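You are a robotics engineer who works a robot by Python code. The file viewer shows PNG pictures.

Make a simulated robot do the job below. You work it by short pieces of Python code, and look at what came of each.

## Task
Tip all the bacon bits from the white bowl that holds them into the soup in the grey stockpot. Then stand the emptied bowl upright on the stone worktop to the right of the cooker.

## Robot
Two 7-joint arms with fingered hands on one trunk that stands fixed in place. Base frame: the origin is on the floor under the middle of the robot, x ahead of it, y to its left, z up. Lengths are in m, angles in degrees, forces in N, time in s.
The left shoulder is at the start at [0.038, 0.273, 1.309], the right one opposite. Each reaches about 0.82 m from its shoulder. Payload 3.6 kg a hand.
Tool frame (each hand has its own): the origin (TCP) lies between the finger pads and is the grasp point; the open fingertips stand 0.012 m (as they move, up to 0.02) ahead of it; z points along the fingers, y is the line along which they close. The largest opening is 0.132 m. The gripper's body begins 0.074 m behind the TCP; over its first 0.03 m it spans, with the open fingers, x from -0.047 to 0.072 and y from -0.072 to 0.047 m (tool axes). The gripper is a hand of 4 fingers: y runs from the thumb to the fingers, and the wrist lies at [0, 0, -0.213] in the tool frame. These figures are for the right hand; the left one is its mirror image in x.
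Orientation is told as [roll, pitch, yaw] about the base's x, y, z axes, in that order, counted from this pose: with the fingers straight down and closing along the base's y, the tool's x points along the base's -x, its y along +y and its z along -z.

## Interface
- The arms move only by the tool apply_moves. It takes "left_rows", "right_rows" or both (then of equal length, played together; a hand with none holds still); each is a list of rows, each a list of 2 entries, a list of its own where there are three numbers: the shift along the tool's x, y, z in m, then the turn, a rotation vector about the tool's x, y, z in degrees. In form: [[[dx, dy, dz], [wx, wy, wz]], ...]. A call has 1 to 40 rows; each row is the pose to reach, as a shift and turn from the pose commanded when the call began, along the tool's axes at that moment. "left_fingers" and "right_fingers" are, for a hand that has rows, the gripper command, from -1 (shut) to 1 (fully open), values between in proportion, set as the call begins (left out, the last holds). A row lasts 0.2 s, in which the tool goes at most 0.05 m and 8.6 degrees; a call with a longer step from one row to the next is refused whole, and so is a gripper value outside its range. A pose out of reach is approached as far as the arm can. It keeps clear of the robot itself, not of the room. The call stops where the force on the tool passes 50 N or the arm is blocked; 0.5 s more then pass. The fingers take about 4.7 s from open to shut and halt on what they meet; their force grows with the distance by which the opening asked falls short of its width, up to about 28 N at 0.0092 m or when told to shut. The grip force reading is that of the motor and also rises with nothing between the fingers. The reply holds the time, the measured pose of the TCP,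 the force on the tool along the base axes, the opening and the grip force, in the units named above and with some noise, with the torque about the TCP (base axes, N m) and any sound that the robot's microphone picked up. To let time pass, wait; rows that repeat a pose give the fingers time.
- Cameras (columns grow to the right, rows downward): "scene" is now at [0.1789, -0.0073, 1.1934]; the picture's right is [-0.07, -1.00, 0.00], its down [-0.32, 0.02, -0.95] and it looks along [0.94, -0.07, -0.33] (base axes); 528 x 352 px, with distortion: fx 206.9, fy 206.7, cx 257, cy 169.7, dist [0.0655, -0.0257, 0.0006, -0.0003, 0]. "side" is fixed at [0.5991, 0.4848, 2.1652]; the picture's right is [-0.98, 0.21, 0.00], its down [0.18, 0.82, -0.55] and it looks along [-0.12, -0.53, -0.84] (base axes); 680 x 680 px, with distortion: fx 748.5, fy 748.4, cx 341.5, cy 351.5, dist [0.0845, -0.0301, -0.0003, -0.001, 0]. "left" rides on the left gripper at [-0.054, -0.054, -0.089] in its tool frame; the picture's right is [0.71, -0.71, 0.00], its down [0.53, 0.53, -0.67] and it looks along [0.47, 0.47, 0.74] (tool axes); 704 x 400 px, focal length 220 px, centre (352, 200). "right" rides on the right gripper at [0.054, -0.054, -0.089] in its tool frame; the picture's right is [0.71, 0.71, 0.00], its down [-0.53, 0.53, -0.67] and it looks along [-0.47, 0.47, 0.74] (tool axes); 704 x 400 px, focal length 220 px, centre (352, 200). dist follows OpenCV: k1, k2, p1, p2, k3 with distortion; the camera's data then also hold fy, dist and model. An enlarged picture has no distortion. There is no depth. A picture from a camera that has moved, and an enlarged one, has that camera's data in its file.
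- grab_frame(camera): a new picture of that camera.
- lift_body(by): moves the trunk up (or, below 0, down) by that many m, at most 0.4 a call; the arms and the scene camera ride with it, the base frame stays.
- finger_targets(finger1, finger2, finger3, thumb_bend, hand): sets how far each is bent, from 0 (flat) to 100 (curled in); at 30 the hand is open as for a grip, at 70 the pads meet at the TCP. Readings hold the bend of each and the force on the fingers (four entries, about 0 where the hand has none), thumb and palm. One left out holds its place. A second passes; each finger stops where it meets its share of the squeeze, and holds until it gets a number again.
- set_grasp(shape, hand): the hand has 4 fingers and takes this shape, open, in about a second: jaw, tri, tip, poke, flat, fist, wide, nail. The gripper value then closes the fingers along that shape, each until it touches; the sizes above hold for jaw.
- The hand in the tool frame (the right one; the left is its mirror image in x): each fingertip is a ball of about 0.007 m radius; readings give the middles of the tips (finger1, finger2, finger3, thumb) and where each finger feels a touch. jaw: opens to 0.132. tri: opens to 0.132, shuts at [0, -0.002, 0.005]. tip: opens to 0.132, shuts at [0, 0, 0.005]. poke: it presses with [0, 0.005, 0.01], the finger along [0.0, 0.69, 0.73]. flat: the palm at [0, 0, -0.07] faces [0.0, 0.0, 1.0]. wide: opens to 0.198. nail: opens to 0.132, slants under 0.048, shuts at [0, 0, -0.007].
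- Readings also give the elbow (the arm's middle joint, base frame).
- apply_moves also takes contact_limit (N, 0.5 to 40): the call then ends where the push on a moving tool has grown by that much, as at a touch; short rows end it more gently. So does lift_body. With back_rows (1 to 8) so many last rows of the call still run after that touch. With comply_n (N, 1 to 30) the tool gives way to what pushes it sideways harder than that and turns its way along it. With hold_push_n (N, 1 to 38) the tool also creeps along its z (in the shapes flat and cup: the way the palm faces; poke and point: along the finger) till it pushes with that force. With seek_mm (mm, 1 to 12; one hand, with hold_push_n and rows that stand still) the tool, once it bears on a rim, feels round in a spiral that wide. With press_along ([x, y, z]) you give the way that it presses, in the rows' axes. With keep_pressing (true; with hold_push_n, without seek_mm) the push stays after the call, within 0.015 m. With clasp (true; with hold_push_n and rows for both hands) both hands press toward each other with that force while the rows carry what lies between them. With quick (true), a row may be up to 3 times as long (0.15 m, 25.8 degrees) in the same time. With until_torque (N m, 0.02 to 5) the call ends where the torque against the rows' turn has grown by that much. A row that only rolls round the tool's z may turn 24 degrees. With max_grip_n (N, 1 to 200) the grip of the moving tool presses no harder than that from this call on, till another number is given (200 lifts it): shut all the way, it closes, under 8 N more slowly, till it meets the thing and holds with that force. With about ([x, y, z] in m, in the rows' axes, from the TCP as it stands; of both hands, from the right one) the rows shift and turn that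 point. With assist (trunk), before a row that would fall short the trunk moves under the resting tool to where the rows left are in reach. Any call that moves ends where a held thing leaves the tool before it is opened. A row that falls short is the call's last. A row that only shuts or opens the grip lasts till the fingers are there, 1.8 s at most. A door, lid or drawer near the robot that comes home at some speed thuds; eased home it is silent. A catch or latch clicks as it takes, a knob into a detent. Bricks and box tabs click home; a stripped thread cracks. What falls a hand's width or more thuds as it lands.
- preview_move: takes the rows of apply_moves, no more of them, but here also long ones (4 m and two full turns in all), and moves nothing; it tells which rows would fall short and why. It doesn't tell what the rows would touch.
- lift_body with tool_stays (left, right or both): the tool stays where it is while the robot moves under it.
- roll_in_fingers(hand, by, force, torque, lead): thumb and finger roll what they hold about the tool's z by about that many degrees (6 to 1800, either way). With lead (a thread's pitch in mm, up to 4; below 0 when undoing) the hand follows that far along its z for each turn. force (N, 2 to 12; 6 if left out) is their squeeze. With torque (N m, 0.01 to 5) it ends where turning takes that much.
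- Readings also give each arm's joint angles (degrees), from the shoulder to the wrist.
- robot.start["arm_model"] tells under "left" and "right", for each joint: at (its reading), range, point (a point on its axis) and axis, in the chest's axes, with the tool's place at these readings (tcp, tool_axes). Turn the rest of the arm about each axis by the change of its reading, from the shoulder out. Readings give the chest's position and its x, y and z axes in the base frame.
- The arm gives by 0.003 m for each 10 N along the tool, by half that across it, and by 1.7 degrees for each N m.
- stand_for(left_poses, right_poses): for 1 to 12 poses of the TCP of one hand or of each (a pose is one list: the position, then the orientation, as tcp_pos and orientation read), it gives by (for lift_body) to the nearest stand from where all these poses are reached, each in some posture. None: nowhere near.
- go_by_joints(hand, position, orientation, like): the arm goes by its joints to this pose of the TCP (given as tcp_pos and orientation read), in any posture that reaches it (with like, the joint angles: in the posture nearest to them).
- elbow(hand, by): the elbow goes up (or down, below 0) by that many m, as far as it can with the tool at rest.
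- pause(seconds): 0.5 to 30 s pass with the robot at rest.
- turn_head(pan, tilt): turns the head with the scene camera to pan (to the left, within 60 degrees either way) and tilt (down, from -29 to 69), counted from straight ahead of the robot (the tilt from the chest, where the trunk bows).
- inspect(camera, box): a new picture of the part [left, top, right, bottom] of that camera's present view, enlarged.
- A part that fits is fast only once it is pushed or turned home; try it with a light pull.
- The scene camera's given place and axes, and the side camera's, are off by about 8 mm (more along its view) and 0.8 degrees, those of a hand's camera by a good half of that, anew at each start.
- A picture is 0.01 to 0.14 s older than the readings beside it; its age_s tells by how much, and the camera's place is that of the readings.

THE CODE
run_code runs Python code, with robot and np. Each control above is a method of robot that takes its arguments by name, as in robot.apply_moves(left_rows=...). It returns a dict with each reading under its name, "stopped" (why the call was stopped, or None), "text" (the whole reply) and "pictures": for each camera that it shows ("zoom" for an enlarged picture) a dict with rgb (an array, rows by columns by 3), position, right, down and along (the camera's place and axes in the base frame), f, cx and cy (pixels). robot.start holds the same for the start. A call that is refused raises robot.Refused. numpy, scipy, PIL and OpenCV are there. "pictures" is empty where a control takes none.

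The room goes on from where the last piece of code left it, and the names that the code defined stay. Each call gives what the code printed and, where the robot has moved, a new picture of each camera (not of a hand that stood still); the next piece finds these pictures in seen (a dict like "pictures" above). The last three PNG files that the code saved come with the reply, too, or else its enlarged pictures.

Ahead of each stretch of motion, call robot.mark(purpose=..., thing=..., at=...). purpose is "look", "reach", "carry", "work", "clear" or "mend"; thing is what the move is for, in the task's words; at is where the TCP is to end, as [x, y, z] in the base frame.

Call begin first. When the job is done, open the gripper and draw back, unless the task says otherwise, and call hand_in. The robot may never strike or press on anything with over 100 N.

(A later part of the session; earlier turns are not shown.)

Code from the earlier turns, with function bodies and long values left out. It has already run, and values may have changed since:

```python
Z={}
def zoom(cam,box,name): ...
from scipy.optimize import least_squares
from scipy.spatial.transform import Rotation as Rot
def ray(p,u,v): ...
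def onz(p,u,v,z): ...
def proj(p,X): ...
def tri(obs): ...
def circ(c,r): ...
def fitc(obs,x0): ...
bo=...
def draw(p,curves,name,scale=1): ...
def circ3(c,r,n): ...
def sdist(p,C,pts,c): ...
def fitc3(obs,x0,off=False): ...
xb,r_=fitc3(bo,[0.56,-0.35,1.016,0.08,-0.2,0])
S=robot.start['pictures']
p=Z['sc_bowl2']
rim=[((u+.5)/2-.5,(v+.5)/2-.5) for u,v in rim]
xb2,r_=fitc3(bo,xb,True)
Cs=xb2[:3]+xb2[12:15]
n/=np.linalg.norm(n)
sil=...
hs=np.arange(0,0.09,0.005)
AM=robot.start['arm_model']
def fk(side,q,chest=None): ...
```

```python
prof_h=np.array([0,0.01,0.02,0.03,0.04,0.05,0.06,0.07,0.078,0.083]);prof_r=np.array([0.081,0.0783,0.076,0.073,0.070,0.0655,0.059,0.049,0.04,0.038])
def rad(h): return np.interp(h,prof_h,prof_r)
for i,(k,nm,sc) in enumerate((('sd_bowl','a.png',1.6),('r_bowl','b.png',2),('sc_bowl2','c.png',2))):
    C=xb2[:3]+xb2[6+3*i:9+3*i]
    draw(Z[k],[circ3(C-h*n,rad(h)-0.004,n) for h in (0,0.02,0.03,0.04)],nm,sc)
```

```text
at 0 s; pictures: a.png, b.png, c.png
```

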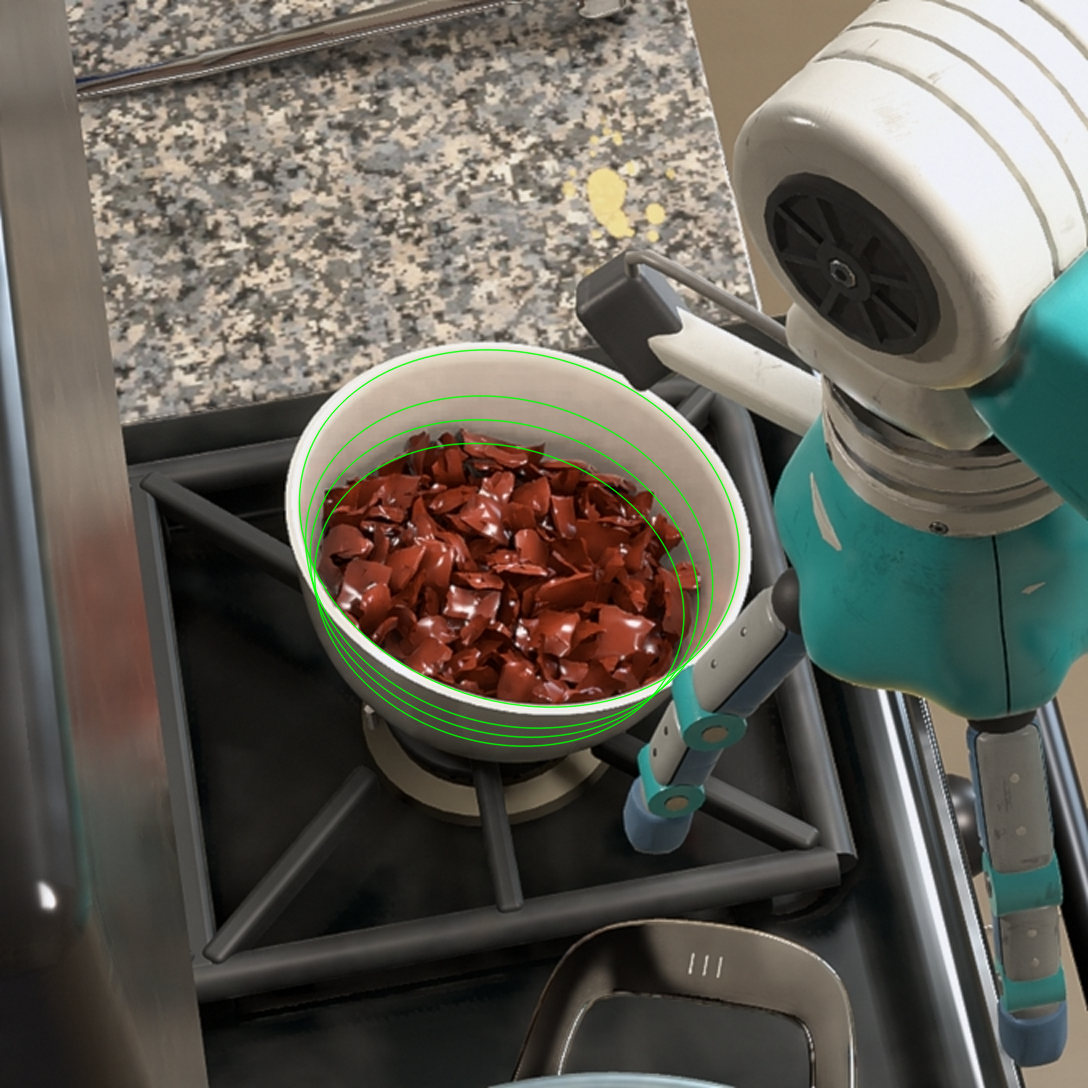

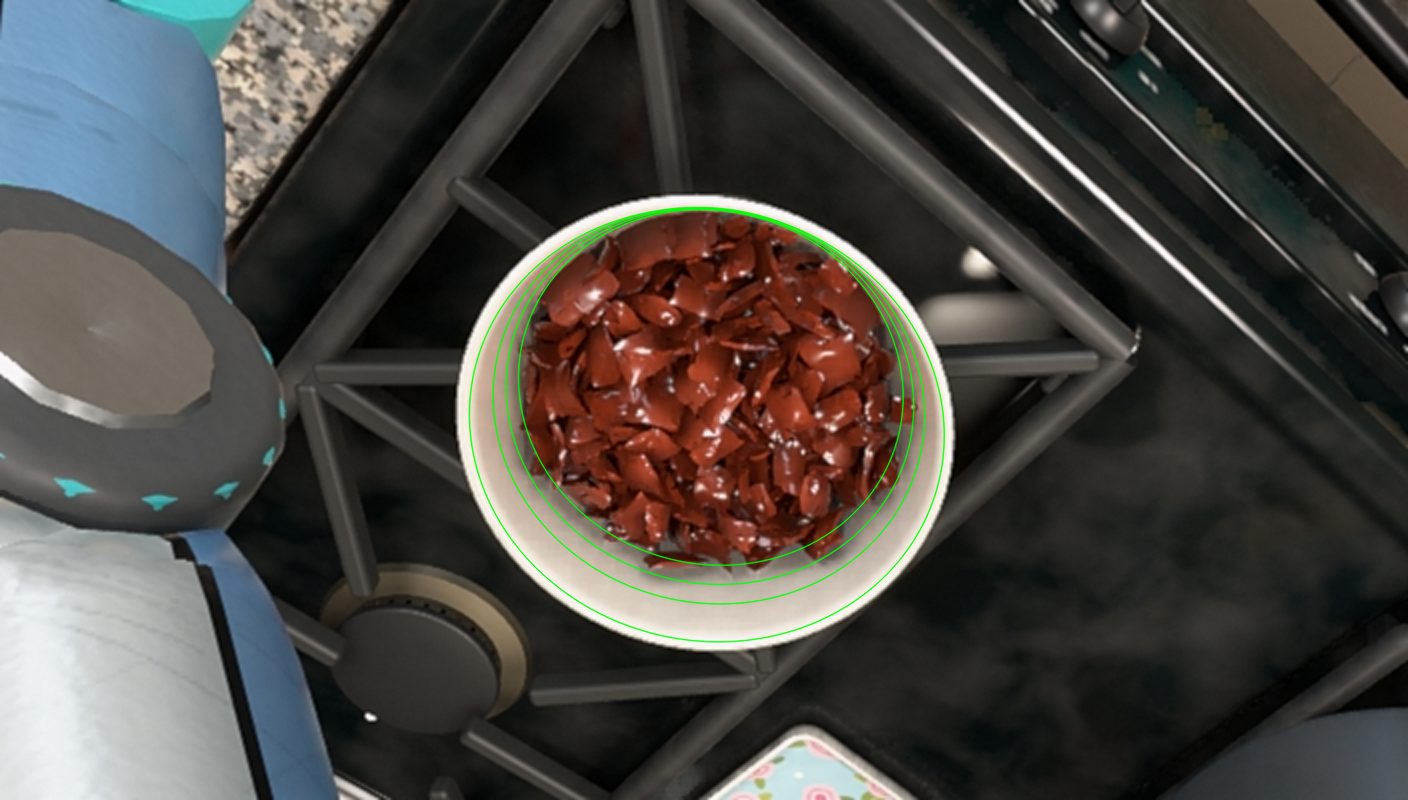

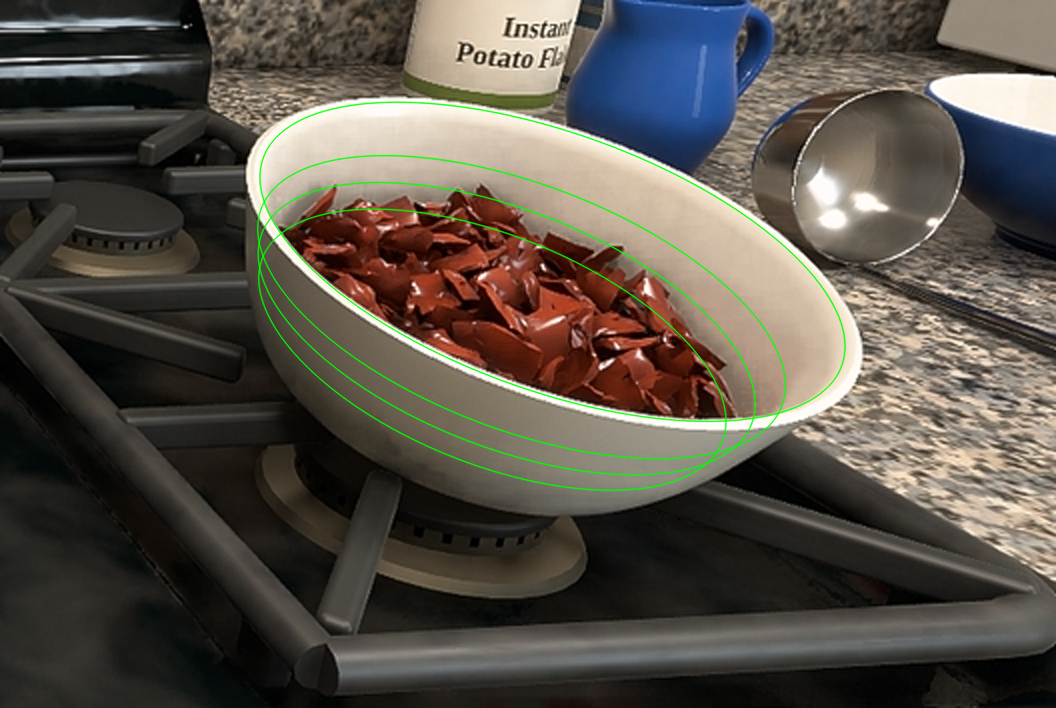

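```python
from scipy.spatial.transform import Slerp
R0=np.diag([-1.,1,-1]);ez=np.array([0,0,1.])
def o2R(o): return Rot.from_euler('xyz',o,degrees=True).as_matrix()@R0
def R2o(R): return Rot.from_matrix(R@R0.T).as_euler('xyz',degrees=True)
def T(p,R): M=np.eye(4);M[:3,:3]=R;M[:3,3]=p;return M
def meas(r,s='right'): return T(r[s+'_tcp_pos'],o2R(r[s+'_orientation']))
def rows(T0,Ts):
    out=[]
    for M in Ts:
        D=np.linalg.inv(T0)@M;out.append([D[:3,3].round(5).tolist(),Rot.from_matrix(D[:3,:3]).as_rotvec(degrees=True).round(3).tolist()])
    return out
def hv(a): return np.array([np.cos(np.radians(a)),np.sin(np.radians(a)),0])
def rv(v): return Rot.from_rotvec(np.array(v,float),degrees=True).as_matrix()
def tiltR(n):
    ax=np.cross(ez,n);s=np.linalg.norm(ax)
    return np.eye(3) if s<1e-9 else Rot.from_rotvec(ax/s*np.arctan2(s,n[2])).as_matrix()
# bowl frame: origin rim centre, z axis up, y toward the grip
def gripT(beta=14,depth=0.014,rr=0.0785):
    b=np.radians(beta);tz=-np.array([0,np.sin(b),np.cos(b)]);ty=np.array([0,np.cos(b),-np.sin(b)])
    return T(np.array([0,rr,0])+depth*tz,np.stack([np.cross(ty,tz),ty,tz],1))
G=gripT()
def bowlT(C,n,phi): return T(C,tiltR(n)@rv([0,0,phi-90]))
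C0=np.array([0.560,-0.352,1.021]);PHI=120
POT=np.array([0.597,0.046,1.124])
bowl_pts=np.concatenate([circ([0,0,-h],r)[::10] for h,r in zip(prof_h,prof_r)])
def pourT(theta,da=-90,phi=120,off=0.0,clear=0.025,side=(-0.01,0,0)):
    d=hv(da);Rt=rv(np.cross(ez,d)*theta);R=Rt@rv([0,0,phi-90])
    C=POT+np.array(side)+off*d-0.081*(Rt@d)
    C[2]=POT[2]+clear-(bowl_pts@R.T)[:,2].min()
    return T(C,R)
def shift(M,v,tool=False):
    M=M.copy();M[:3,3]+=(M[:3,:3]@np.array(v) if tool else np.array(v));return M
def wrist(M): return M[:3,3]-0.213*M[:3,2]
Tg=bowlT(C0,n,PHI)@G
cur=meas(robot.start)
path=[shift(Tg,[0,0,-0.08],True),Tg,shift(Tg,[0,0,0.04]),bowlT([0.55,-0.33,1.2],ez,PHI)@G,bowlT([0.56,-0.2,1.24],ez,PHI)@G,
 pourT(15,off=0.13)@G,pourT(30,off=0.07)@G,pourT(45,off=0.035)@G,pourT(60,off=0.01)@G,pourT(80,off=-0.01)@G,pourT(100,off=-0.02)@G,pourT(120,off=-0.025)@G,pourT(135,off=-0.025)@G,
 pourT(60,off=0.08)@G,bowlT([0.56,-0.3,1.22],ez,PHI)@G,bowlT([0.59,-0.595,1.1],ez,PHI)@G,bowlT([0.59,-0.595,1.0],ez,PHI)@G]
sh=np.array([0.0237,-0.283,1.28])
for M in path: print(M[:3,3],R2o(M[:3,:3]).round(0),wrist(M),np.linalg.norm(wrist(M)-sh).round(3))
r=robot.preview_move(right_rows=rows(cur,path));print(r)
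print(robot.stand_for(right_poses=[list(M[:3,3])+list(R2o(M[:3,:3])) for M in [path[i] for i in (1,4,5,6,7,8,9,10,11,12,16)]]))
```

```text
[ 0.4975 -0.2694  1.0689] [-23. -13.  31.] [ 0.4174 -0.2219  1.2605] 0.399
[ 0.5276 -0.2872  0.9969] [-23. -13.  31.] [ 0.4475 -0.2397  1.1885] 0.436
[ 0.5276 -0.2872  1.0369] [-23. -13.  31.] [ 0.4475 -0.2397  1.2285] 0.429
[ 0.5124 -0.265   1.1864] [-14.   0.  30.] [ 0.4867 -0.2203  1.3931] 0.481
[ 0.5224 -0.135   1.2264] [-14.   0.  30.] [ 0.4967 -0.0903  1.4331] 0.533
[0.5494 0.0606 1.2427] [-1. -7. 29.] [0.5237 0.0502 1.4539] 0.625
[0.5494 0.1093 1.2606] [ 13. -14.  27.] [0.5237 0.0446 1.4619] 0.625
[0.5494 0.1239 1.271 ] [ 27. -21.  22.] [0.5237 0.0093 1.4486] 0.603
[0.5494 0.1208 1.2803] [ 42. -26.  16.] [ 0.5237 -0.0359  1.4222] 0.576
[0.5494 0.0947 1.2905] [ 64. -29.   6.] [ 0.5237 -0.101   1.3703] 0.54
[0.5494 0.054  1.2952] [ 88. -29.  -6.] [ 0.5237 -0.1573  1.3032] 0.516
[0.5494 0.0097 1.2823] [110. -26. -16.] [ 0.5237 -0.1916  1.2176] 0.512
[ 0.5494 -0.0227  1.2619] [125. -21. -22.] [ 0.5237 -0.2004  1.1473] 0.524
[0.5494 0.0508 1.2803] [ 42. -26.  16.] [ 0.5237 -0.1059  1.4222] 0.549
[ 0.5224 -0.235   1.2064] [-14.   0.  30.] [ 0.4967 -0.1903  1.4131] 0.5
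[ 0.5524 -0.53    1.0864] [-14.   0.  30.] [ 0.5267 -0.4853  1.2931] 0.542
[ 0.5524 -0.53    0.9864] [-14.   0.  30.] [ 0.5267 -0.4853  1.1931] 0.549
{'stopped': None, 'text': 'right hand would fall short: row 1, 2, 3, 4, 5, 6, 7, 8, 9, 10, 11, 12, 13, 14, 15, 16, 17 (row 1: joint 1, 2 at its end (1 is at the shoulder); short by 0.095 m and 8.0 degrees; another posture of the arm reaches the last pose; with assist the robot looks for a place from which the rows are in reach)\nright fingertips at the last pose, as now bent (base frame): [[0.49, -0.567, 0.982], [0.518, -0.471, 0.965], [0.615, -0.496, 0.982], [0.588, -0.593, 1.0]]', 'right hand would fall short': 'row 1, 2, 3, 4, 5, 6, 7, 8, 9, 10, 11, 12, 13, 14, 15, 16, 17 (row 1: joint 1, 2 at its end (1 is at the shoulder); short by 0.095 m and 8.0 degrees; another posture of the arm reaches the last pose; with assist the robot looks for a place from which the rows are in reach)', 'right fingertips at the last pose, as now bent (base frame)': [[0.49, -0.567, 0.982], [0.518, -0.471, 0.965], [0.615, -0.496, 0.982], [0.588, -0.593, 1.0]], 'pictures': {}}
{'stopped': None, 'text': 'by: None', 'by': None, 'pictures': {}}
at 0 s; pictures: scene, side
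```

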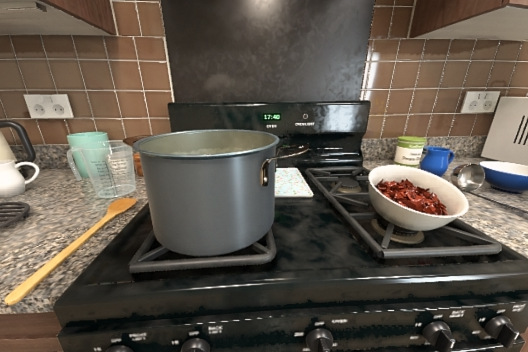

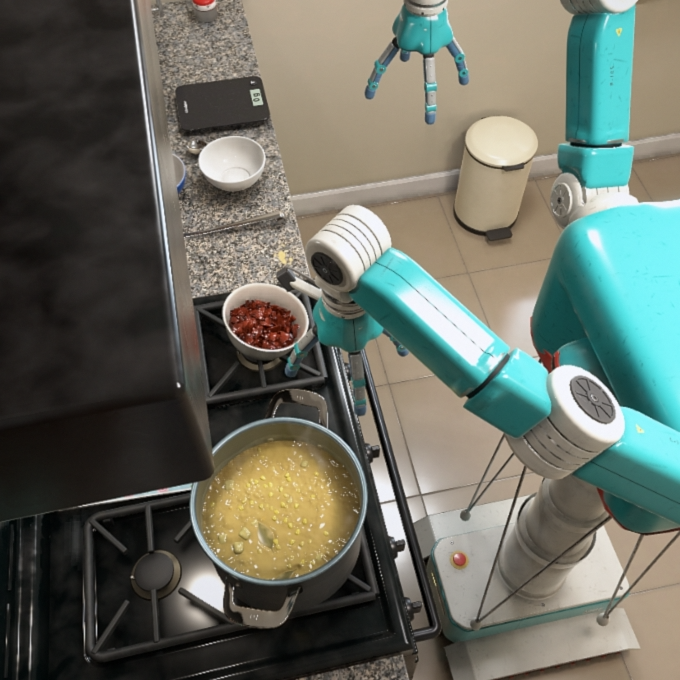

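```python
def chest(dz=0): return (np.array(robot.start['chest position'])+[0,0,dz],np.array(robot.start['chest axes']).T)
def ik(side,M,q0,dz=0,w=0.002,mid=0.0):
    rg=np.array(AM[side]['range']);q0=np.clip(q0,rg[:,0]+1.1,rg[:,1]-1.1);ch=chest(dz)
    def res(q):
        p,R,_=fk(side,q,ch)
        u=(q-rg.mean(1))/(np.ptp(rg,axis=1)/2)
        return np.concatenate([(p-M[:3,3])*100,Rot.from_matrix(R@M[:3,:3].T).as_rotvec()*20,w*(q-q0),mid*u**4])
    s=least_squares(res,q0,bounds=(rg[:,0]+1,rg[:,1]-1),max_nfev=60)
    return s.x,np.linalg.norm(s.fun[:3])/100,np.degrees(np.linalg.norm(s.fun[3:6])/20)
def track(side,Ts,q,dz=0,pr=True):
    out=[]
    for M in Ts:
        q,e,a=ik(side,M,q,dz,mid=0.3);out.append(q)
        if pr: print(M[:3,3].round(3),q.round(0),round(e,3),round(a,1),'elbow',fk(side,q,chest(dz))[2][3].round(2))
    return out
rng=np.random.default_rng(0);rg=np.array(AM['right']['range'])
for i in range(14):
    q,e,a_=ik('right',path[0],rng.uniform(rg[:,0],rg[:,1]))
    if e<0.002 and a_<1: print(q.round(0),fk('right',q)[2][3].round(2))
for dz in (0,0.1):
    print(dz);track('right',path,np.array([70,40,50,80,0,70,0.]),dz)
```

```text
[  47.   40.  -34.  111. -141.  114.  110.] [ 0.27 -0.44  1.14]
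[  47.   40.  -34.  111. -141.  114.  110.] [ 0.27 -0.44  1.14]
[  47.   40.  -34.  111.   39. -114.  -70.] [ 0.27 -0.44  1.14]
[  51.   45.  -39.  111. -136.  110.  115.] [ 0.27 -0.45  1.17]
0
[ 0.498 -0.269  1.069] [ 40. -21.  20. 111. 139. 112.  37.] 0.0 0.0 elbow [ 0.22 -0.16  1.06]
[ 0.528 -0.287  0.997] [ 34. -15.  18. 100. 149. 102.  45.] 0.0 0.0 elbow [ 0.2  -0.19  1.04]
[ 0.528 -0.287  1.037] [ 39. -15.  20. 103. 145. 107.  42.] 0.0 0.0 elbow [ 0.22 -0.19  1.05]
[ 0.512 -0.265  1.186] [ 86. -22.  63.  85. 104. 114.  20.] 0.018 2.2 elbow [ 0.3  -0.11  1.24]
[ 0.522 -0.135  1.226] [107. -22.  83.  54.  96. 114.  48.] 0.029 7.4 elbow [ 0.29 -0.09  1.33]
[0.549 0.061 1.243] [118. -16. 103.  15. 103.  98.  87.] 0.0 0.0 elbow [ 0.28 -0.1   1.38]
[0.549 0.109 1.261] [120. -16. 110.  17. 110.  92.  88.] 0.0 0.0 elbow [ 0.28 -0.09  1.39]
[0.549 0.124 1.271] [128. -22. 132.  42. 108.  87.  73.] 0.0 0.0 elbow [ 0.25 -0.06  1.39]
[0.549 0.121 1.28 ] [133. -22. 143.  57. 116.  86.  60.] 0.0 0.0 elbow [ 0.24 -0.05  1.41]
[0.549 0.095 1.29 ] [131. -22. 146.  71. 136.  94.  48.] 0.0 0.1 elbow [ 0.24 -0.05  1.4 ]
[0.549 0.054 1.295] [125. -21. 146.  79. 154. 107.  43.] 0.0 0.0 elbow [ 0.26 -0.06  1.38]
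[0.549 0.01  1.282] [115. -16. 146.  72. 163. 114.  42.] 0.017 7.0 elbow [ 0.29 -0.1   1.35]
[ 0.549 -0.023  1.262] [ 99.  -5. 146.  46. 163. 114.  41.] 0.041 16.4 elbow [ 0.33 -0.17  1.29]
[0.549 0.051 1.28 ] [133. -21. 139.  69. 118.  95.  51.] 0.0 0.0 elbow [ 0.24 -0.06  1.41]
[ 0.522 -0.235  1.206] [133. -21. 135.  86.  64.  76.  28.] 0.0 0.0 elbow [ 0.24 -0.06  1.41]
[ 0.552 -0.53   1.086] [ 95.   9. 112.  68.  87.  73.   1.] 0.0 0.0 elbow [ 0.35 -0.25  1.31]
[ 0.552 -0.53   0.986] [ 81.   6. 106.  64. 100.  70.   4.] 0.0 0.0 elbow [ 0.35 -0.26  1.23]
0.1
[ 0.498 -0.269  1.069] [ 26. -17.  12. 105. 148. 100.  48.] 0.0 0.0 elbow [ 0.17 -0.19  1.12]
[ 0.528 -0.287  0.997] [ 25. -12.  14.  91. 154.  87.  53.] 0.0 0.0 elbow [ 0.17 -0.21  1.11]
[ 0.528 -0.287  1.037] [ 28. -13.  15.  95. 153.  94.  50.] 0.0 0.0 elbow [ 0.18 -0.21  1.12]
[ 0.512 -0.265  1.186] [ 60. -22.  40.  91. 124. 114.  30.] 0.013 1.0 elbow [ 0.27 -0.14  1.23]
[ 0.522 -0.135  1.226] [ 79. -22.  43.  58. 126. 114.  55.] 0.048 3.7 elbow [ 0.29 -0.11  1.31]
[0.549 0.061 1.243] [ 91. -22.  29.  33. 163. 105.  90.] 0.002 0.7 elbow [ 0.29 -0.09  1.37]
[0.549 0.109 1.261] [ 97. -22.  46.  27. 163.  96.  91.] 0.006 1.9 elbow [ 0.29 -0.09  1.4 ]
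[0.549 0.124 1.271] [ 98. -22.  61.  29. 163.  92.  85.] 0.015 4.6 elbow [ 0.29 -0.09  1.39]
[0.549 0.121 1.28 ] [ 98. -22.  78.  35. 163.  92.  76.] 0.024 7.4 elbow [ 0.3  -0.1   1.39]
[0.549 0.095 1.29 ] [119. -22. 146.  65. 136.  92.  40.] 0.012 3.4 elbow [ 0.27 -0.07  1.45]
[0.549 0.054 1.295] [112. -22. 146.  73. 155. 106.  33.] 0.005 1.3 elbow [ 0.28 -0.08  1.42]
[0.549 0.01  1.282] [100. -15. 146.  62. 163. 114.  32.] 0.013 6.0 elbow [ 0.31 -0.12  1.38]
[ 0.549 -0.023  1.262] [ 83.  -5. 146.  34. 163. 114.  32.] 0.021 14.0 elbow [ 0.33 -0.2   1.31]
[0.549 0.051 1.28 ] [126. -22. 146.  69. 117.  88.  41.] 0.006 1.8 elbow [ 0.26 -0.06  1.48]
[ 0.522 -0.235  1.206] [128. -22. 145.  89.  67.  61.  29.] 0.0 0.0 elbow [ 0.25 -0.06  1.49]
[ 0.552 -0.53   1.086] [ 84.   7. 114.  64.  94.  66.   3.] 0.0 0.0 elbow [ 0.35 -0.26  1.35]
[ 0.552 -0.53   0.986] [ 69.   7. 104.  52. 106.  62.  11.] 0.0 0.0 elbow [ 0.33 -0.29  1.27]
at 0 s; pictures: none, as the robot has not moved
```

```python
def fkJ(side,q,dz=0):
    m=AM[side];cp,cA=chest(dz);R=cA.copy();t=cp.copy();Ps=[];As=[]
    for i in range(7):
        P=np.array(m['point'][i]);ax=np.array(m['axis'][i]);ax=ax/np.linalg.norm(ax)
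        Ps.append(R@P+t);As.append(R@ax)
        an=np.radians(q[i]-m['at'][i]);K=np.array([[0,-ax[2],ax[1]],[ax[2],0,-ax[0]],[-ax[1],ax[0],0]])
        Ri=np.eye(3)+np.sin(an)*K+(1-np.cos(an))*K@K
        t=t+R@(P-Ri@P);R=R@Ri
    p=R@np.array(m['tcp'])+t;Ps=np.array(Ps);As=np.array(As)
    return p,R@np.array(m['tool_axes']).T,Ps,np.vstack([np.cross(As,p-Ps).T,As.T])
def ik(side,M,q0,dz=0,w=0.002,mid=0.0):
    rg=np.array(AM[side]['range']);q0=np.clip(q0,rg[:,0]+1.1,rg[:,1]-1.1);hw=np.ptp(rg,axis=1)/2
    def res(q):
        p,R,_,_=fkJ(side,q,dz);u=(q-rg.mean(1))/hw
        return np.concatenate([(p-M[:3,3])*100,Rot.from_matrix(R@M[:3,:3].T).as_rotvec()*20,w*(q-q0),mid*u**4])
    def jac(q):
        J=fkJ(side,q,dz)[3]*np.pi/180;u=(q-rg.mean(1))/hw
        return np.vstack([J[:3]*100,J[3:]*20,w*np.eye(7),np.diag(mid*4*u**3/hw)])
    s=least_squares(res,q0,jac=jac,bounds=(rg[:,0]+1,rg[:,1]-1),max_nfev=80)
    return s.x,np.linalg.norm(s.fun[:3])/100,np.degrees(np.linalg.norm(s.fun[3:6])/20)
for dz in (0,0.1):
    print(dz);track('right',path,np.array([70,45,-60,100,-110,90,110.]),dz)
print('straight from start')
def interp(A,B,N):
    s=Slerp([0,1],Rot.from_matrix([A[:3,:3],B[:3,:3]]))
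    return [T(A[:3,3]+(B[:3,3]-A[:3,3])*t,s(t).as_matrix()) for t in np.linspace(0,1,N+1)[1:]]
_=track('right',interp(cur,path[0],10),np.array(AM['right']['at']))
```

```text
0
[ 0.498 -0.269  1.069] [  79.   60.  -79.  112. -116.   85.  133.] 0.0 0.0 elbow [ 0.28 -0.47  1.31]
[ 0.528 -0.287  0.997] [  74.   56.  -85.  102. -122.   75.  131.] 0.0 0.0 elbow [ 0.29 -0.47  1.28]
[ 0.528 -0.287  1.037] [  80.   59.  -86.  104. -117.   76.  130.] 0.0 0.0 elbow [ 0.29 -0.47  1.31]
[ 0.512 -0.265  1.186] [106.  58. -95.  92. -80.  87. 113.] 0.0 0.0 elbow [ 0.29 -0.43  1.42]
[ 0.522 -0.135  1.226] [ 118.   37. -101.   76.  -68.   87.  116.] 0.0 0.0 elbow [ 0.31 -0.31  1.46]
[0.549 0.061 1.243] [117.  -0. -93.  18. -60.  92. 103.] 0.0 0.1 elbow [ 0.3  -0.12  1.39]
[0.549 0.109 1.261] [116.   1. -86.  20. -56.  83. 105.] 0.0 0.1 elbow [ 0.3  -0.13  1.4 ]
[0.549 0.124 1.271] [112.  14. -82.  43. -53.  67. 112.] 0.0 0.0 elbow [ 0.33 -0.2   1.4 ]
[0.549 0.121 1.28 ] [105.  24. -79.  58. -50.  52. 112.] 0.0 0.0 elbow [ 0.34 -0.26  1.39]
[0.549 0.095 1.29 ] [ 93.  33. -70.  72. -44.  37. 104.] 0.0 0.0 elbow [ 0.35 -0.33  1.34]
[0.549 0.054 1.295] [ 74.  35. -54.  79. -37.  32.  88.] 0.0 0.0 elbow [ 0.34 -0.37  1.25]
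[0.549 0.01  1.282] [ 55.  28. -36.  79. -30.  38.  69.] 0.0 0.0 elbow [ 0.3  -0.37  1.15]
[ 0.549 -0.023  1.262] [ 46.  19. -27.  74. -21.  47.  56.] 0.0 0.0 elbow [ 0.28 -0.34  1.09]
[0.549 0.051 1.28 ] [ 98.  35. -71.  69. -58.  56. 114.] 0.0 0.0 elbow [ 0.34 -0.32  1.37]
[ 0.522 -0.235  1.206] [ 113.   52. -101.   86.  -74.   85.  111.] 0.0 0.0 elbow [ 0.29 -0.39  1.45]
[ 0.552 -0.53   1.086] [ 87.  72. -97.  68. -85.  72.  74.] 0.0 0.0 elbow [ 0.24 -0.51  1.35]
[ 0.552 -0.53   0.986] [ 73.  66. -92.  64. -91.  64.  76.] 0.0 0.0 elbow [ 0.26 -0.51  1.29]
0.1
[ 0.498 -0.269  1.069] [  65.   54.  -78.  107. -129.   81.  134.] 0.0 0.0 elbow [ 0.28 -0.47  1.34]
[ 0.528 -0.287  0.997] [  63.   49.  -85.   92. -133.   69.  131.] 0.0 0.0 elbow [ 0.29 -0.45  1.31]
[ 0.528 -0.287  1.037] [  67.   52.  -85.   97. -129.   72.  131.] 0.0 0.0 elbow [ 0.29 -0.46  1.34]
[ 0.512 -0.265  1.186] [ 92.  55. -90.  95. -92.  83. 118.] 0.0 0.0 elbow [ 0.3  -0.44  1.46]
[ 0.522 -0.135  1.226] [105.  36. -97.  81. -80.  82. 123.] 0.0 0.0 elbow [ 0.34 -0.32  1.5 ]
[0.549 0.061 1.243] [107.   5. -90.  38. -70.  80. 113.] 0.0 0.0 elbow [ 0.33 -0.16  1.46]
[0.549 0.109 1.261] [106.   7. -85.  40. -66.  71. 114.] 0.0 0.0 elbow [ 0.33 -0.17  1.46]
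[0.549 0.124 1.271] [101.  15. -82.  52. -63.  57. 116.] 0.0 0.0 elbow [ 0.34 -0.22  1.45]
[0.549 0.121 1.28 ] [ 94.  23. -78.  63. -60.  44. 113.] 0.0 0.0 elbow [ 0.35 -0.27  1.43]
[0.549 0.095 1.29 ] [ 80.  30. -67.  73. -54.  34. 100.] 0.0 0.0 elbow [ 0.35 -0.33  1.36]
[0.549 0.054 1.295] [ 61.  28. -48.  76. -45.  36.  80.] 0.0 0.0 elbow [ 0.32 -0.36  1.27]
[0.549 0.01  1.282] [ 46.  20. -33.  70. -33.  47.  59.] 0.0 0.0 elbow [ 0.28 -0.34  1.2 ]
[ 0.549 -0.023  1.262] [ 42.  14. -28.  59. -21.  61.  45.] 0.0 0.0 elbow [ 0.26 -0.32  1.17]
[0.549 0.051 1.28 ] [ 87.  33. -70.  74. -67.  49. 114.] 0.0 0.0 elbow [ 0.35 -0.34  1.41]
[ 0.522 -0.235  1.206] [100.  50. -98.  90. -85.  79. 118.] 0.0 0.0 elbow [ 0.31 -0.4   1.49]
[ 0.552 -0.53   1.086] [ 74.  66. -93.  64. -90.  64.  76.] 0.0 0.0 elbow [ 0.26 -0.5   1.4 ]
[ 0.552 -0.53   0.986] [ 63.  56. -89.  52. -93.  56.  73.] 0.0 0.0 elbow [ 0.27 -0.48  1.33]
straight from start
[ 0.307 -0.408  1.397] [  2. 136.  25.  95. -42. 104. 110.] 0.0 0.0 elbow [ 0.04 -0.49  1.51]
[ 0.328 -0.393  1.361] [ -6. 134.  33. 101. -47.  98. 113.] 0.0 0.0 elbow [ 0.06 -0.5   1.5 ]
[ 0.349 -0.377  1.324] [-16. 133.  41. 105. -52.  92. 115.] 0.0 0.0 elbow [ 0.08 -0.5   1.5 ]
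[ 0.37  -0.362  1.288] [-26. 134.  48. 109. -58.  85. 118.] 0.0 0.0 elbow [ 0.1  -0.5   1.49]
[ 0.392 -0.346  1.251] [-35. 137.  52. 111. -64.  79. 120.] 0.0 0.0 elbow [ 0.12 -0.49  1.49]
[ 0.413 -0.331  1.215] [-43. 141.  55. 112. -70.  73. 123.] 0.0 0.0 elbow [ 0.15 -0.48  1.48]
[ 0.434 -0.316  1.178] [-51. 145.  57. 111. -77.  68. 126.] 0.0 0.0 elbow [ 0.18 -0.47  1.47]
[ 0.455 -0.3    1.142] [-65. 146.  69. 111. -89.  68. 129.] 0.006 1.6 elbow [ 0.2  -0.47  1.44]
[ 0.476 -0.285  1.105] [-65. 146.  63. 114. -96.  57. 131.] 0.025 6.4 elbow [ 0.2  -0.47  1.43]
[ 0.498 -0.269  1.069] [ -65.  146.   57.  115. -103.   48.  133.] 0.05 11.1 elbow [ 0.2  -0.48  1.43]
at 0 s; pictures: none, as the robot has not moved
```

```python
PHI=124
Tg=bowlT(C0,n,PHI)@G
Tpre=shift(Tg,[0,0,-0.13],True)
qpre,e,a_=ik('right',Tpre,np.array([79,60,-79,112,-116,85,133.]),mid=0.3);print(qpre,e,a_,Tpre[:3,3],R2o(Tpre[:3,:3]))
q0=np.array(AM['right']['at'])
for t in np.linspace(0,1,11):
    p_,R_,P_,_=fkJ('right',q0+(qpre-q0)*t);print(round(t,1),p_.round(3),R_[:,2].round(2),P_[3].round(2),P_[5].round(2))
curL=meas(robot.start,'left')
for tgt,yaw in (([0.42,0.32,1.34],0),([0.42,0.32,1.32],25),([0.38,0.32,1.30],25)):
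    TL=T(tgt,o2R([0,0,yaw]))
    print(robot.preview_move(left_rows=rows(curL,interp(curL,TL,10)))['text'])
_=track('left',interp(curL,T([0.42,0.32,1.34],o2R([0,0,0])),5),np.array(AM['left']['at']))
```

```text
[  90.8916   64.1655  -86.5881  119.1009 -108.5163   82.8303  134.0419] 1.4596969737376434e-05 0.006802277919808343 [ 0.4726 -0.2622  1.1122] [-23.5094 -12.3571  35.0318]
0.0 [ 0.284 -0.424  1.436] [ 0. -0. -1.] [ 0.02 -0.45  1.54] [ 0.28 -0.42  1.65]
0.1 [ 0.282 -0.48   1.402] [ 0.04  0.03 -1.  ] [ 0.   -0.49  1.51] [ 0.27 -0.48  1.61]
0.2 [ 0.288 -0.517  1.356] [ 0.05  0.05 -1.  ] [ 0.   -0.53  1.48] [ 0.28 -0.53  1.57]
0.3 [ 0.304 -0.535  1.304] [ 0.04  0.06 -1.  ] [ 0.02 -0.55  1.44] [ 0.29 -0.55  1.52]
0.4 [ 0.328 -0.532  1.253] [ 0.03  0.06 -1.  ] [ 0.04 -0.57  1.41] [ 0.32 -0.54  1.47]
0.5 [ 0.358 -0.511  1.207] [ 0.03  0.04 -1.  ] [ 0.07 -0.58  1.38] [ 0.35 -0.52  1.42]
0.6 [ 0.39  -0.475  1.17 ] [ 0.04 -0.01 -1.  ] [ 0.11 -0.58  1.36] [ 0.38 -0.47  1.38]
0.7 [ 0.42  -0.428  1.143] [ 0.08 -0.07 -0.99] [ 0.16 -0.57  1.34] [ 0.4  -0.41  1.35]
0.8 [ 0.445 -0.374  1.125] [ 0.15 -0.13 -0.98] [ 0.2  -0.54  1.34] [ 0.41 -0.35  1.33]
0.9 [ 0.463 -0.318  1.116] [ 0.26 -0.18 -0.95] [ 0.24 -0.51  1.35] [ 0.41 -0.28  1.32]
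1.0 [ 0.473 -0.262  1.112] [ 0.39 -0.21 -0.9 ] [ 0.27 -0.47  1.36] [ 0.39 -0.22  1.3 ]
every row is in reach
left fingertips at the last pose, as now bent (base frame): [[0.493, 0.32, 1.336], [0.42, 0.393, 1.336], [0.347, 0.32, 1.337], [0.42, 0.247, 1.337]]
every row is in reach
left fingertips at the last pose, as now bent (base frame): [[0.487, 0.351, 1.316], [0.39, 0.386, 1.316], [0.354, 0.289, 1.317], [0.451, 0.254, 1.317]]
every row is in reach
left fingertips at the last pose, as now bent (base frame): [[0.447, 0.351, 1.296], [0.35, 0.386, 1.296], [0.314, 0.289, 1.297], [0.411, 0.254, 1.297]]
[0.469 0.052 1.352] [129.  32. -97.  60. -46.  97. -38.] 0.0 0.0 elbow [0.28 0.26 1.51]
[0.457 0.119 1.349] [ 131.   44. -102.   74.  -46.   94.  -39.] 0.0 0.0 elbow [0.26 0.33 1.52]
[0.445 0.186 1.346] [ 131.   55. -103.   84.  -48.   94.  -42.] 0.0 0.0 elbow [0.24 0.39 1.52]
[0.432 0.253 1.343] [ 131.   66. -104.   90.  -51.   95.  -46.] 0.0 0.0 elbow [0.21 0.44 1.51]
[0.42 0.32 1.34] [ 131.   76. -105.   93.  -54.   98.  -52.] 0.0 0.0 elbow [0.18 0.48 1.5 ]
at 0 s; pictures: scene, side
```

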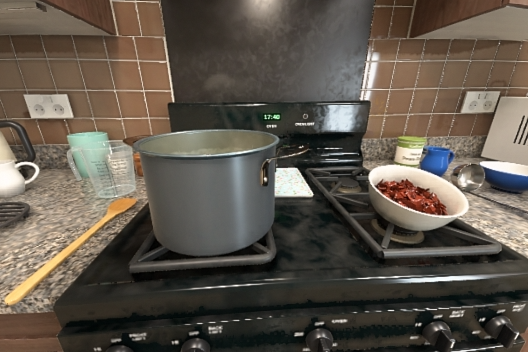

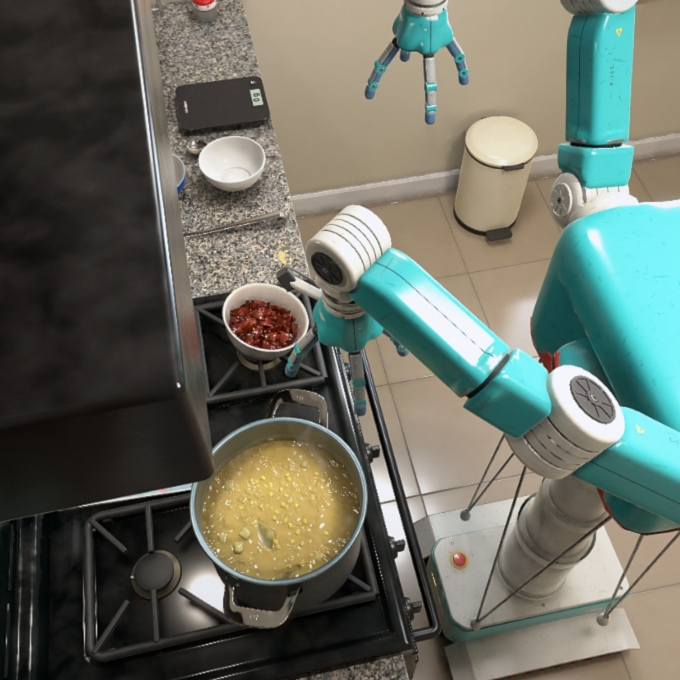

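```python
def ease(A,B,N):
    s=Slerp([0,1],Rot.from_matrix([A[:3,:3],B[:3,:3]]))
    u=np.linspace(0,1,N+1)[1:];u=0.35*u+0.65*(3*u**2-2*u**3)
    return [T(A[:3,3]+(B[:3,3]-A[:3,3])*t,s(min(t,1)).as_matrix()) for t in u]
def show(r,s='right'):
    print('stopped:',r['stopped'],'t',r.get('time_s'))
    for k,v in r.items():
        if k.startswith(s) or 'sound' in k or k=='chest position': print('  ',k,v)
TL=T([0.41,0.33,1.33],o2R([0,0,15]))
robot.mark(purpose='clear',thing='grey stockpot',at=TL[:3,3].tolist())
r=robot.apply_moves(left_rows=rows(curL,ease(curL,TL,11)));show(r,'left')
robot.mark(purpose='reach',thing='white bowl with the bacon bits',at=Tg[:3,3].tolist())
r=robot.go_by_joints(hand='right',position=Tpre[:3,3].tolist(),orientation=R2o(Tpre[:3,:3]).tolist(),like=qpre.tolist());show(r)
if not r['stopped']:
    r=robot.set_grasp(shape='tip',hand='right');print(r['text'])
```

```text
stopped: None t 3.4
   left_tcp_pos [0.4101, 0.3296, 1.3315]
   left_orientation [0.0, -0.1, 15.2]
   left_ft_force [0.1, -1.2, 0.4]
   left_ft_torque [-0.02, -0.02, 0.01]
   left_grip_width 0.1316
   left_finger_force 0.1
   left_shape jaw
   left_bend [30.0, 30.0, 30.0, 30.0]
   left_finger forces [0.0, 0.0, 0.1, 0.0, 0.0, 0.0]
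   left_fingertips [[-0.0723, -0.0004, 0.0045], [0.0004, 0.0725, 0.0045], [0.0729, 0.0003, 0.0052], [0.0006, -0.0728, 0.0044]]
   left_joint angles [112.5, 79.1, -79.6, 96.5, -61.0, 106.4, -30.1]
   left_elbow [0.1984, 0.5039, 1.45]
   left joints allow a turn about the tool's z of [140.0, -210.0]
   chest position [0.0006, -0.0008, 1.2779]
stopped: None t 8.0
   right_tcp_pos [0.472, -0.2617, 1.1125]
   right_orientation [-23.4, -12.4, 34.6]
   right_ft_force [-0.6, -0.9, 0.3]
   right_ft_torque [-0.04, 0.01, -0.04]
   right_grip_width 0.1317
   right_finger_force 0.0
   right_shape jaw
   right_bend [30.0, 30.0, 30.0, 30.0]
   right_finger forces [0.0, 0.1, 0.0, 0.1, 0.0, 0.0]
   right_fingertips [[0.0711, 0.0002, 0.0048], [-0.0001, 0.0724, 0.0054], [-0.0721, -0.0011, 0.0047], [-0.0002, -0.0727, 0.0052]]
   right_joint angles [88.9, 64.4, -83.6, 119.5, -108.8, 84.8, 133.7]
   right_elbow [0.2744, -0.4752, 1.3594]
   chest position [0.001, -0.0007, 1.2782]
time_s: 8.9
left_tcp_pos: [0.4105, 0.3296, 1.3314]
left_orientation: [0.0, -0.1, 15.1]
left_ft_force: [-0.7, 0.0, -0.9]
left_ft_torque: [-0.01, 0.03, 0.0]
left_grip_width: 0.1316
left_finger_force: 0.1
left_shape: jaw
left_bend: [30.0, 30.0, 30.0, 30.0]
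left_finger forces: [0.0, 0.0, 0.0, 0.1, 0.0, 0.0]
left_fingertips: [[-0.0723, -0.0004, 0.0045], [0.0004, 0.0725, 0.0045], [0.0729, 0.0003, 0.0052], [0.0006, -0.0728, 0.0044]]
left_joint angles: [112.5, 79.0, -79.6, 96.5, -61.0, 106.4, -30.1]
left_elbow: [0.1984, 0.5039, 1.45]
right_tcp_pos: [0.472, -0.2619, 1.1126]
right_orientation: [-23.4, -12.4, 34.6]
right_ft_force: [0.0, 0.2, 0.0]
right_ft_torque: [-0.02, -0.03, 0.01]
right_grip_width: 0.1318
right_finger_force: 0.0
right_shape: tip
right_bend: [8.0, 30.0, 8.0, 24.0]
right_finger forces: [0.0, 0.0, 0.1, 0.1, 0.0, 0.1]
right_fingertips: [[0.093, 0.0002, -0.0072], [-0.0001, 0.0724, 0.0054], [-0.0947, 0.0002, -0.0073], [-0.0002, -0.0727, 0.0052]]
right_joint angles: [88.9, 64.4, -83.6, 119.5, -108.8, 84.8, 133.7]
right_elbow: [0.2744, -0.4752, 1.3594]
trunk travel left (down, up): [-0.555, 0.121]
chest position: [0.001, -0.0008, 1.2782]
chest axes: [[1.0, -0.0001, -0.0046], [0.0001, 1.0, 0.0], [0.0046, 0.0, 1.0]]
head pan, tilt: [-4.0, 18.9]
at 9 s; pictures: scene, right, left, side
```

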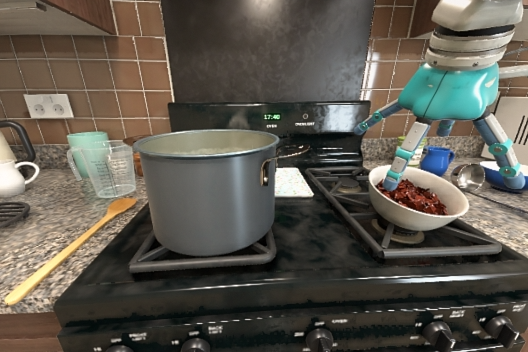

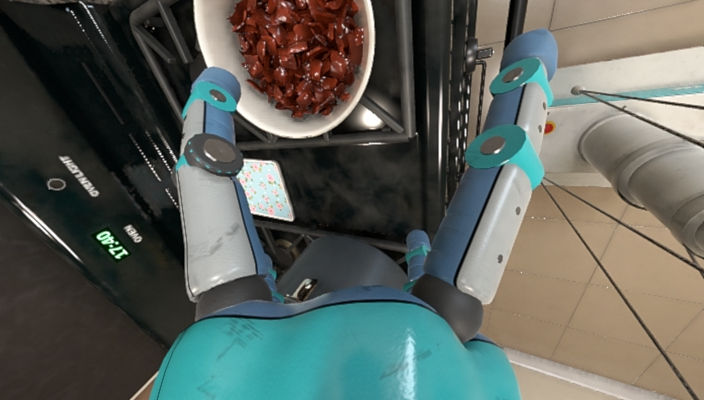

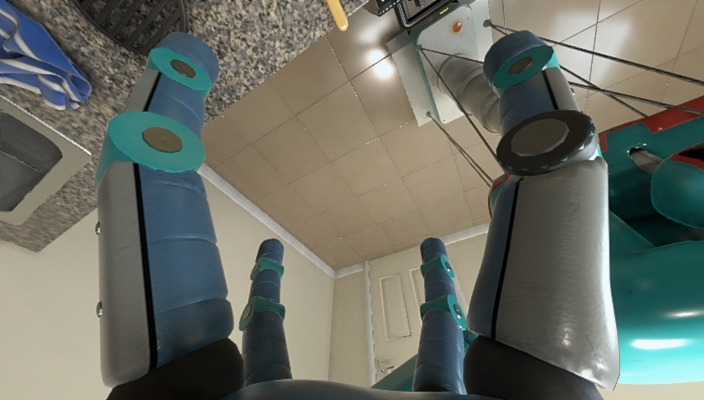

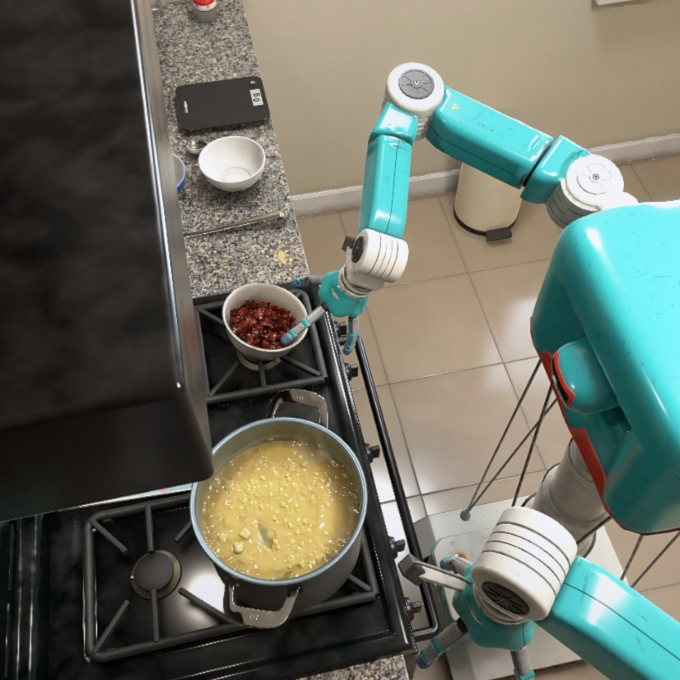

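```python
r1=r;M1=meas(r1)
tips1=np.array(r1['right_fingertips'])@M1[:3,:3].T+M1[:3,3];print(tips1)
zoom('side',[210,220,410,420],'sd1');zoom('scene',[340,80,528,250],'sc1');zoom('right',[160,0,420,150],'r1')
draw(Z['sd1'],[t[None] for t in tips1],'a.png',1.5)
draw(Z['sc1'],[t[None] for t in tips1],'b.png',2)
draw(Z['r1'],[circ3(C0,0.081,n)],'c.png',1.5)
print(proj(Z['sd1'],tips1)*1.5,proj(Z['sc1'],tips1)*2,proj(seen['right'],tips1))
```

```text
[[ 0.3944 -0.3118  1.099 ]
 [ 0.4415 -0.2048  1.0797]
 [ 0.5452 -0.2076  1.1394]
 [ 0.507  -0.3213  1.1362]]
[[752.6591 366.0835]
 [687.3586 669.8165]
 [372.6437 619.3825]
 [426.1672 333.7683]] [[900.1736 416.6392]
 [429.181  426.0368]
 [308.8876 204.9149]
 [633.0887 224.0318]] [[570.2909  50.5377]
 [426.4827 245.4506]
 [260.425  273.4112]
 [226.1552  88.2881]]
at 9 s; pictures: a.png, b.png, c.png
```

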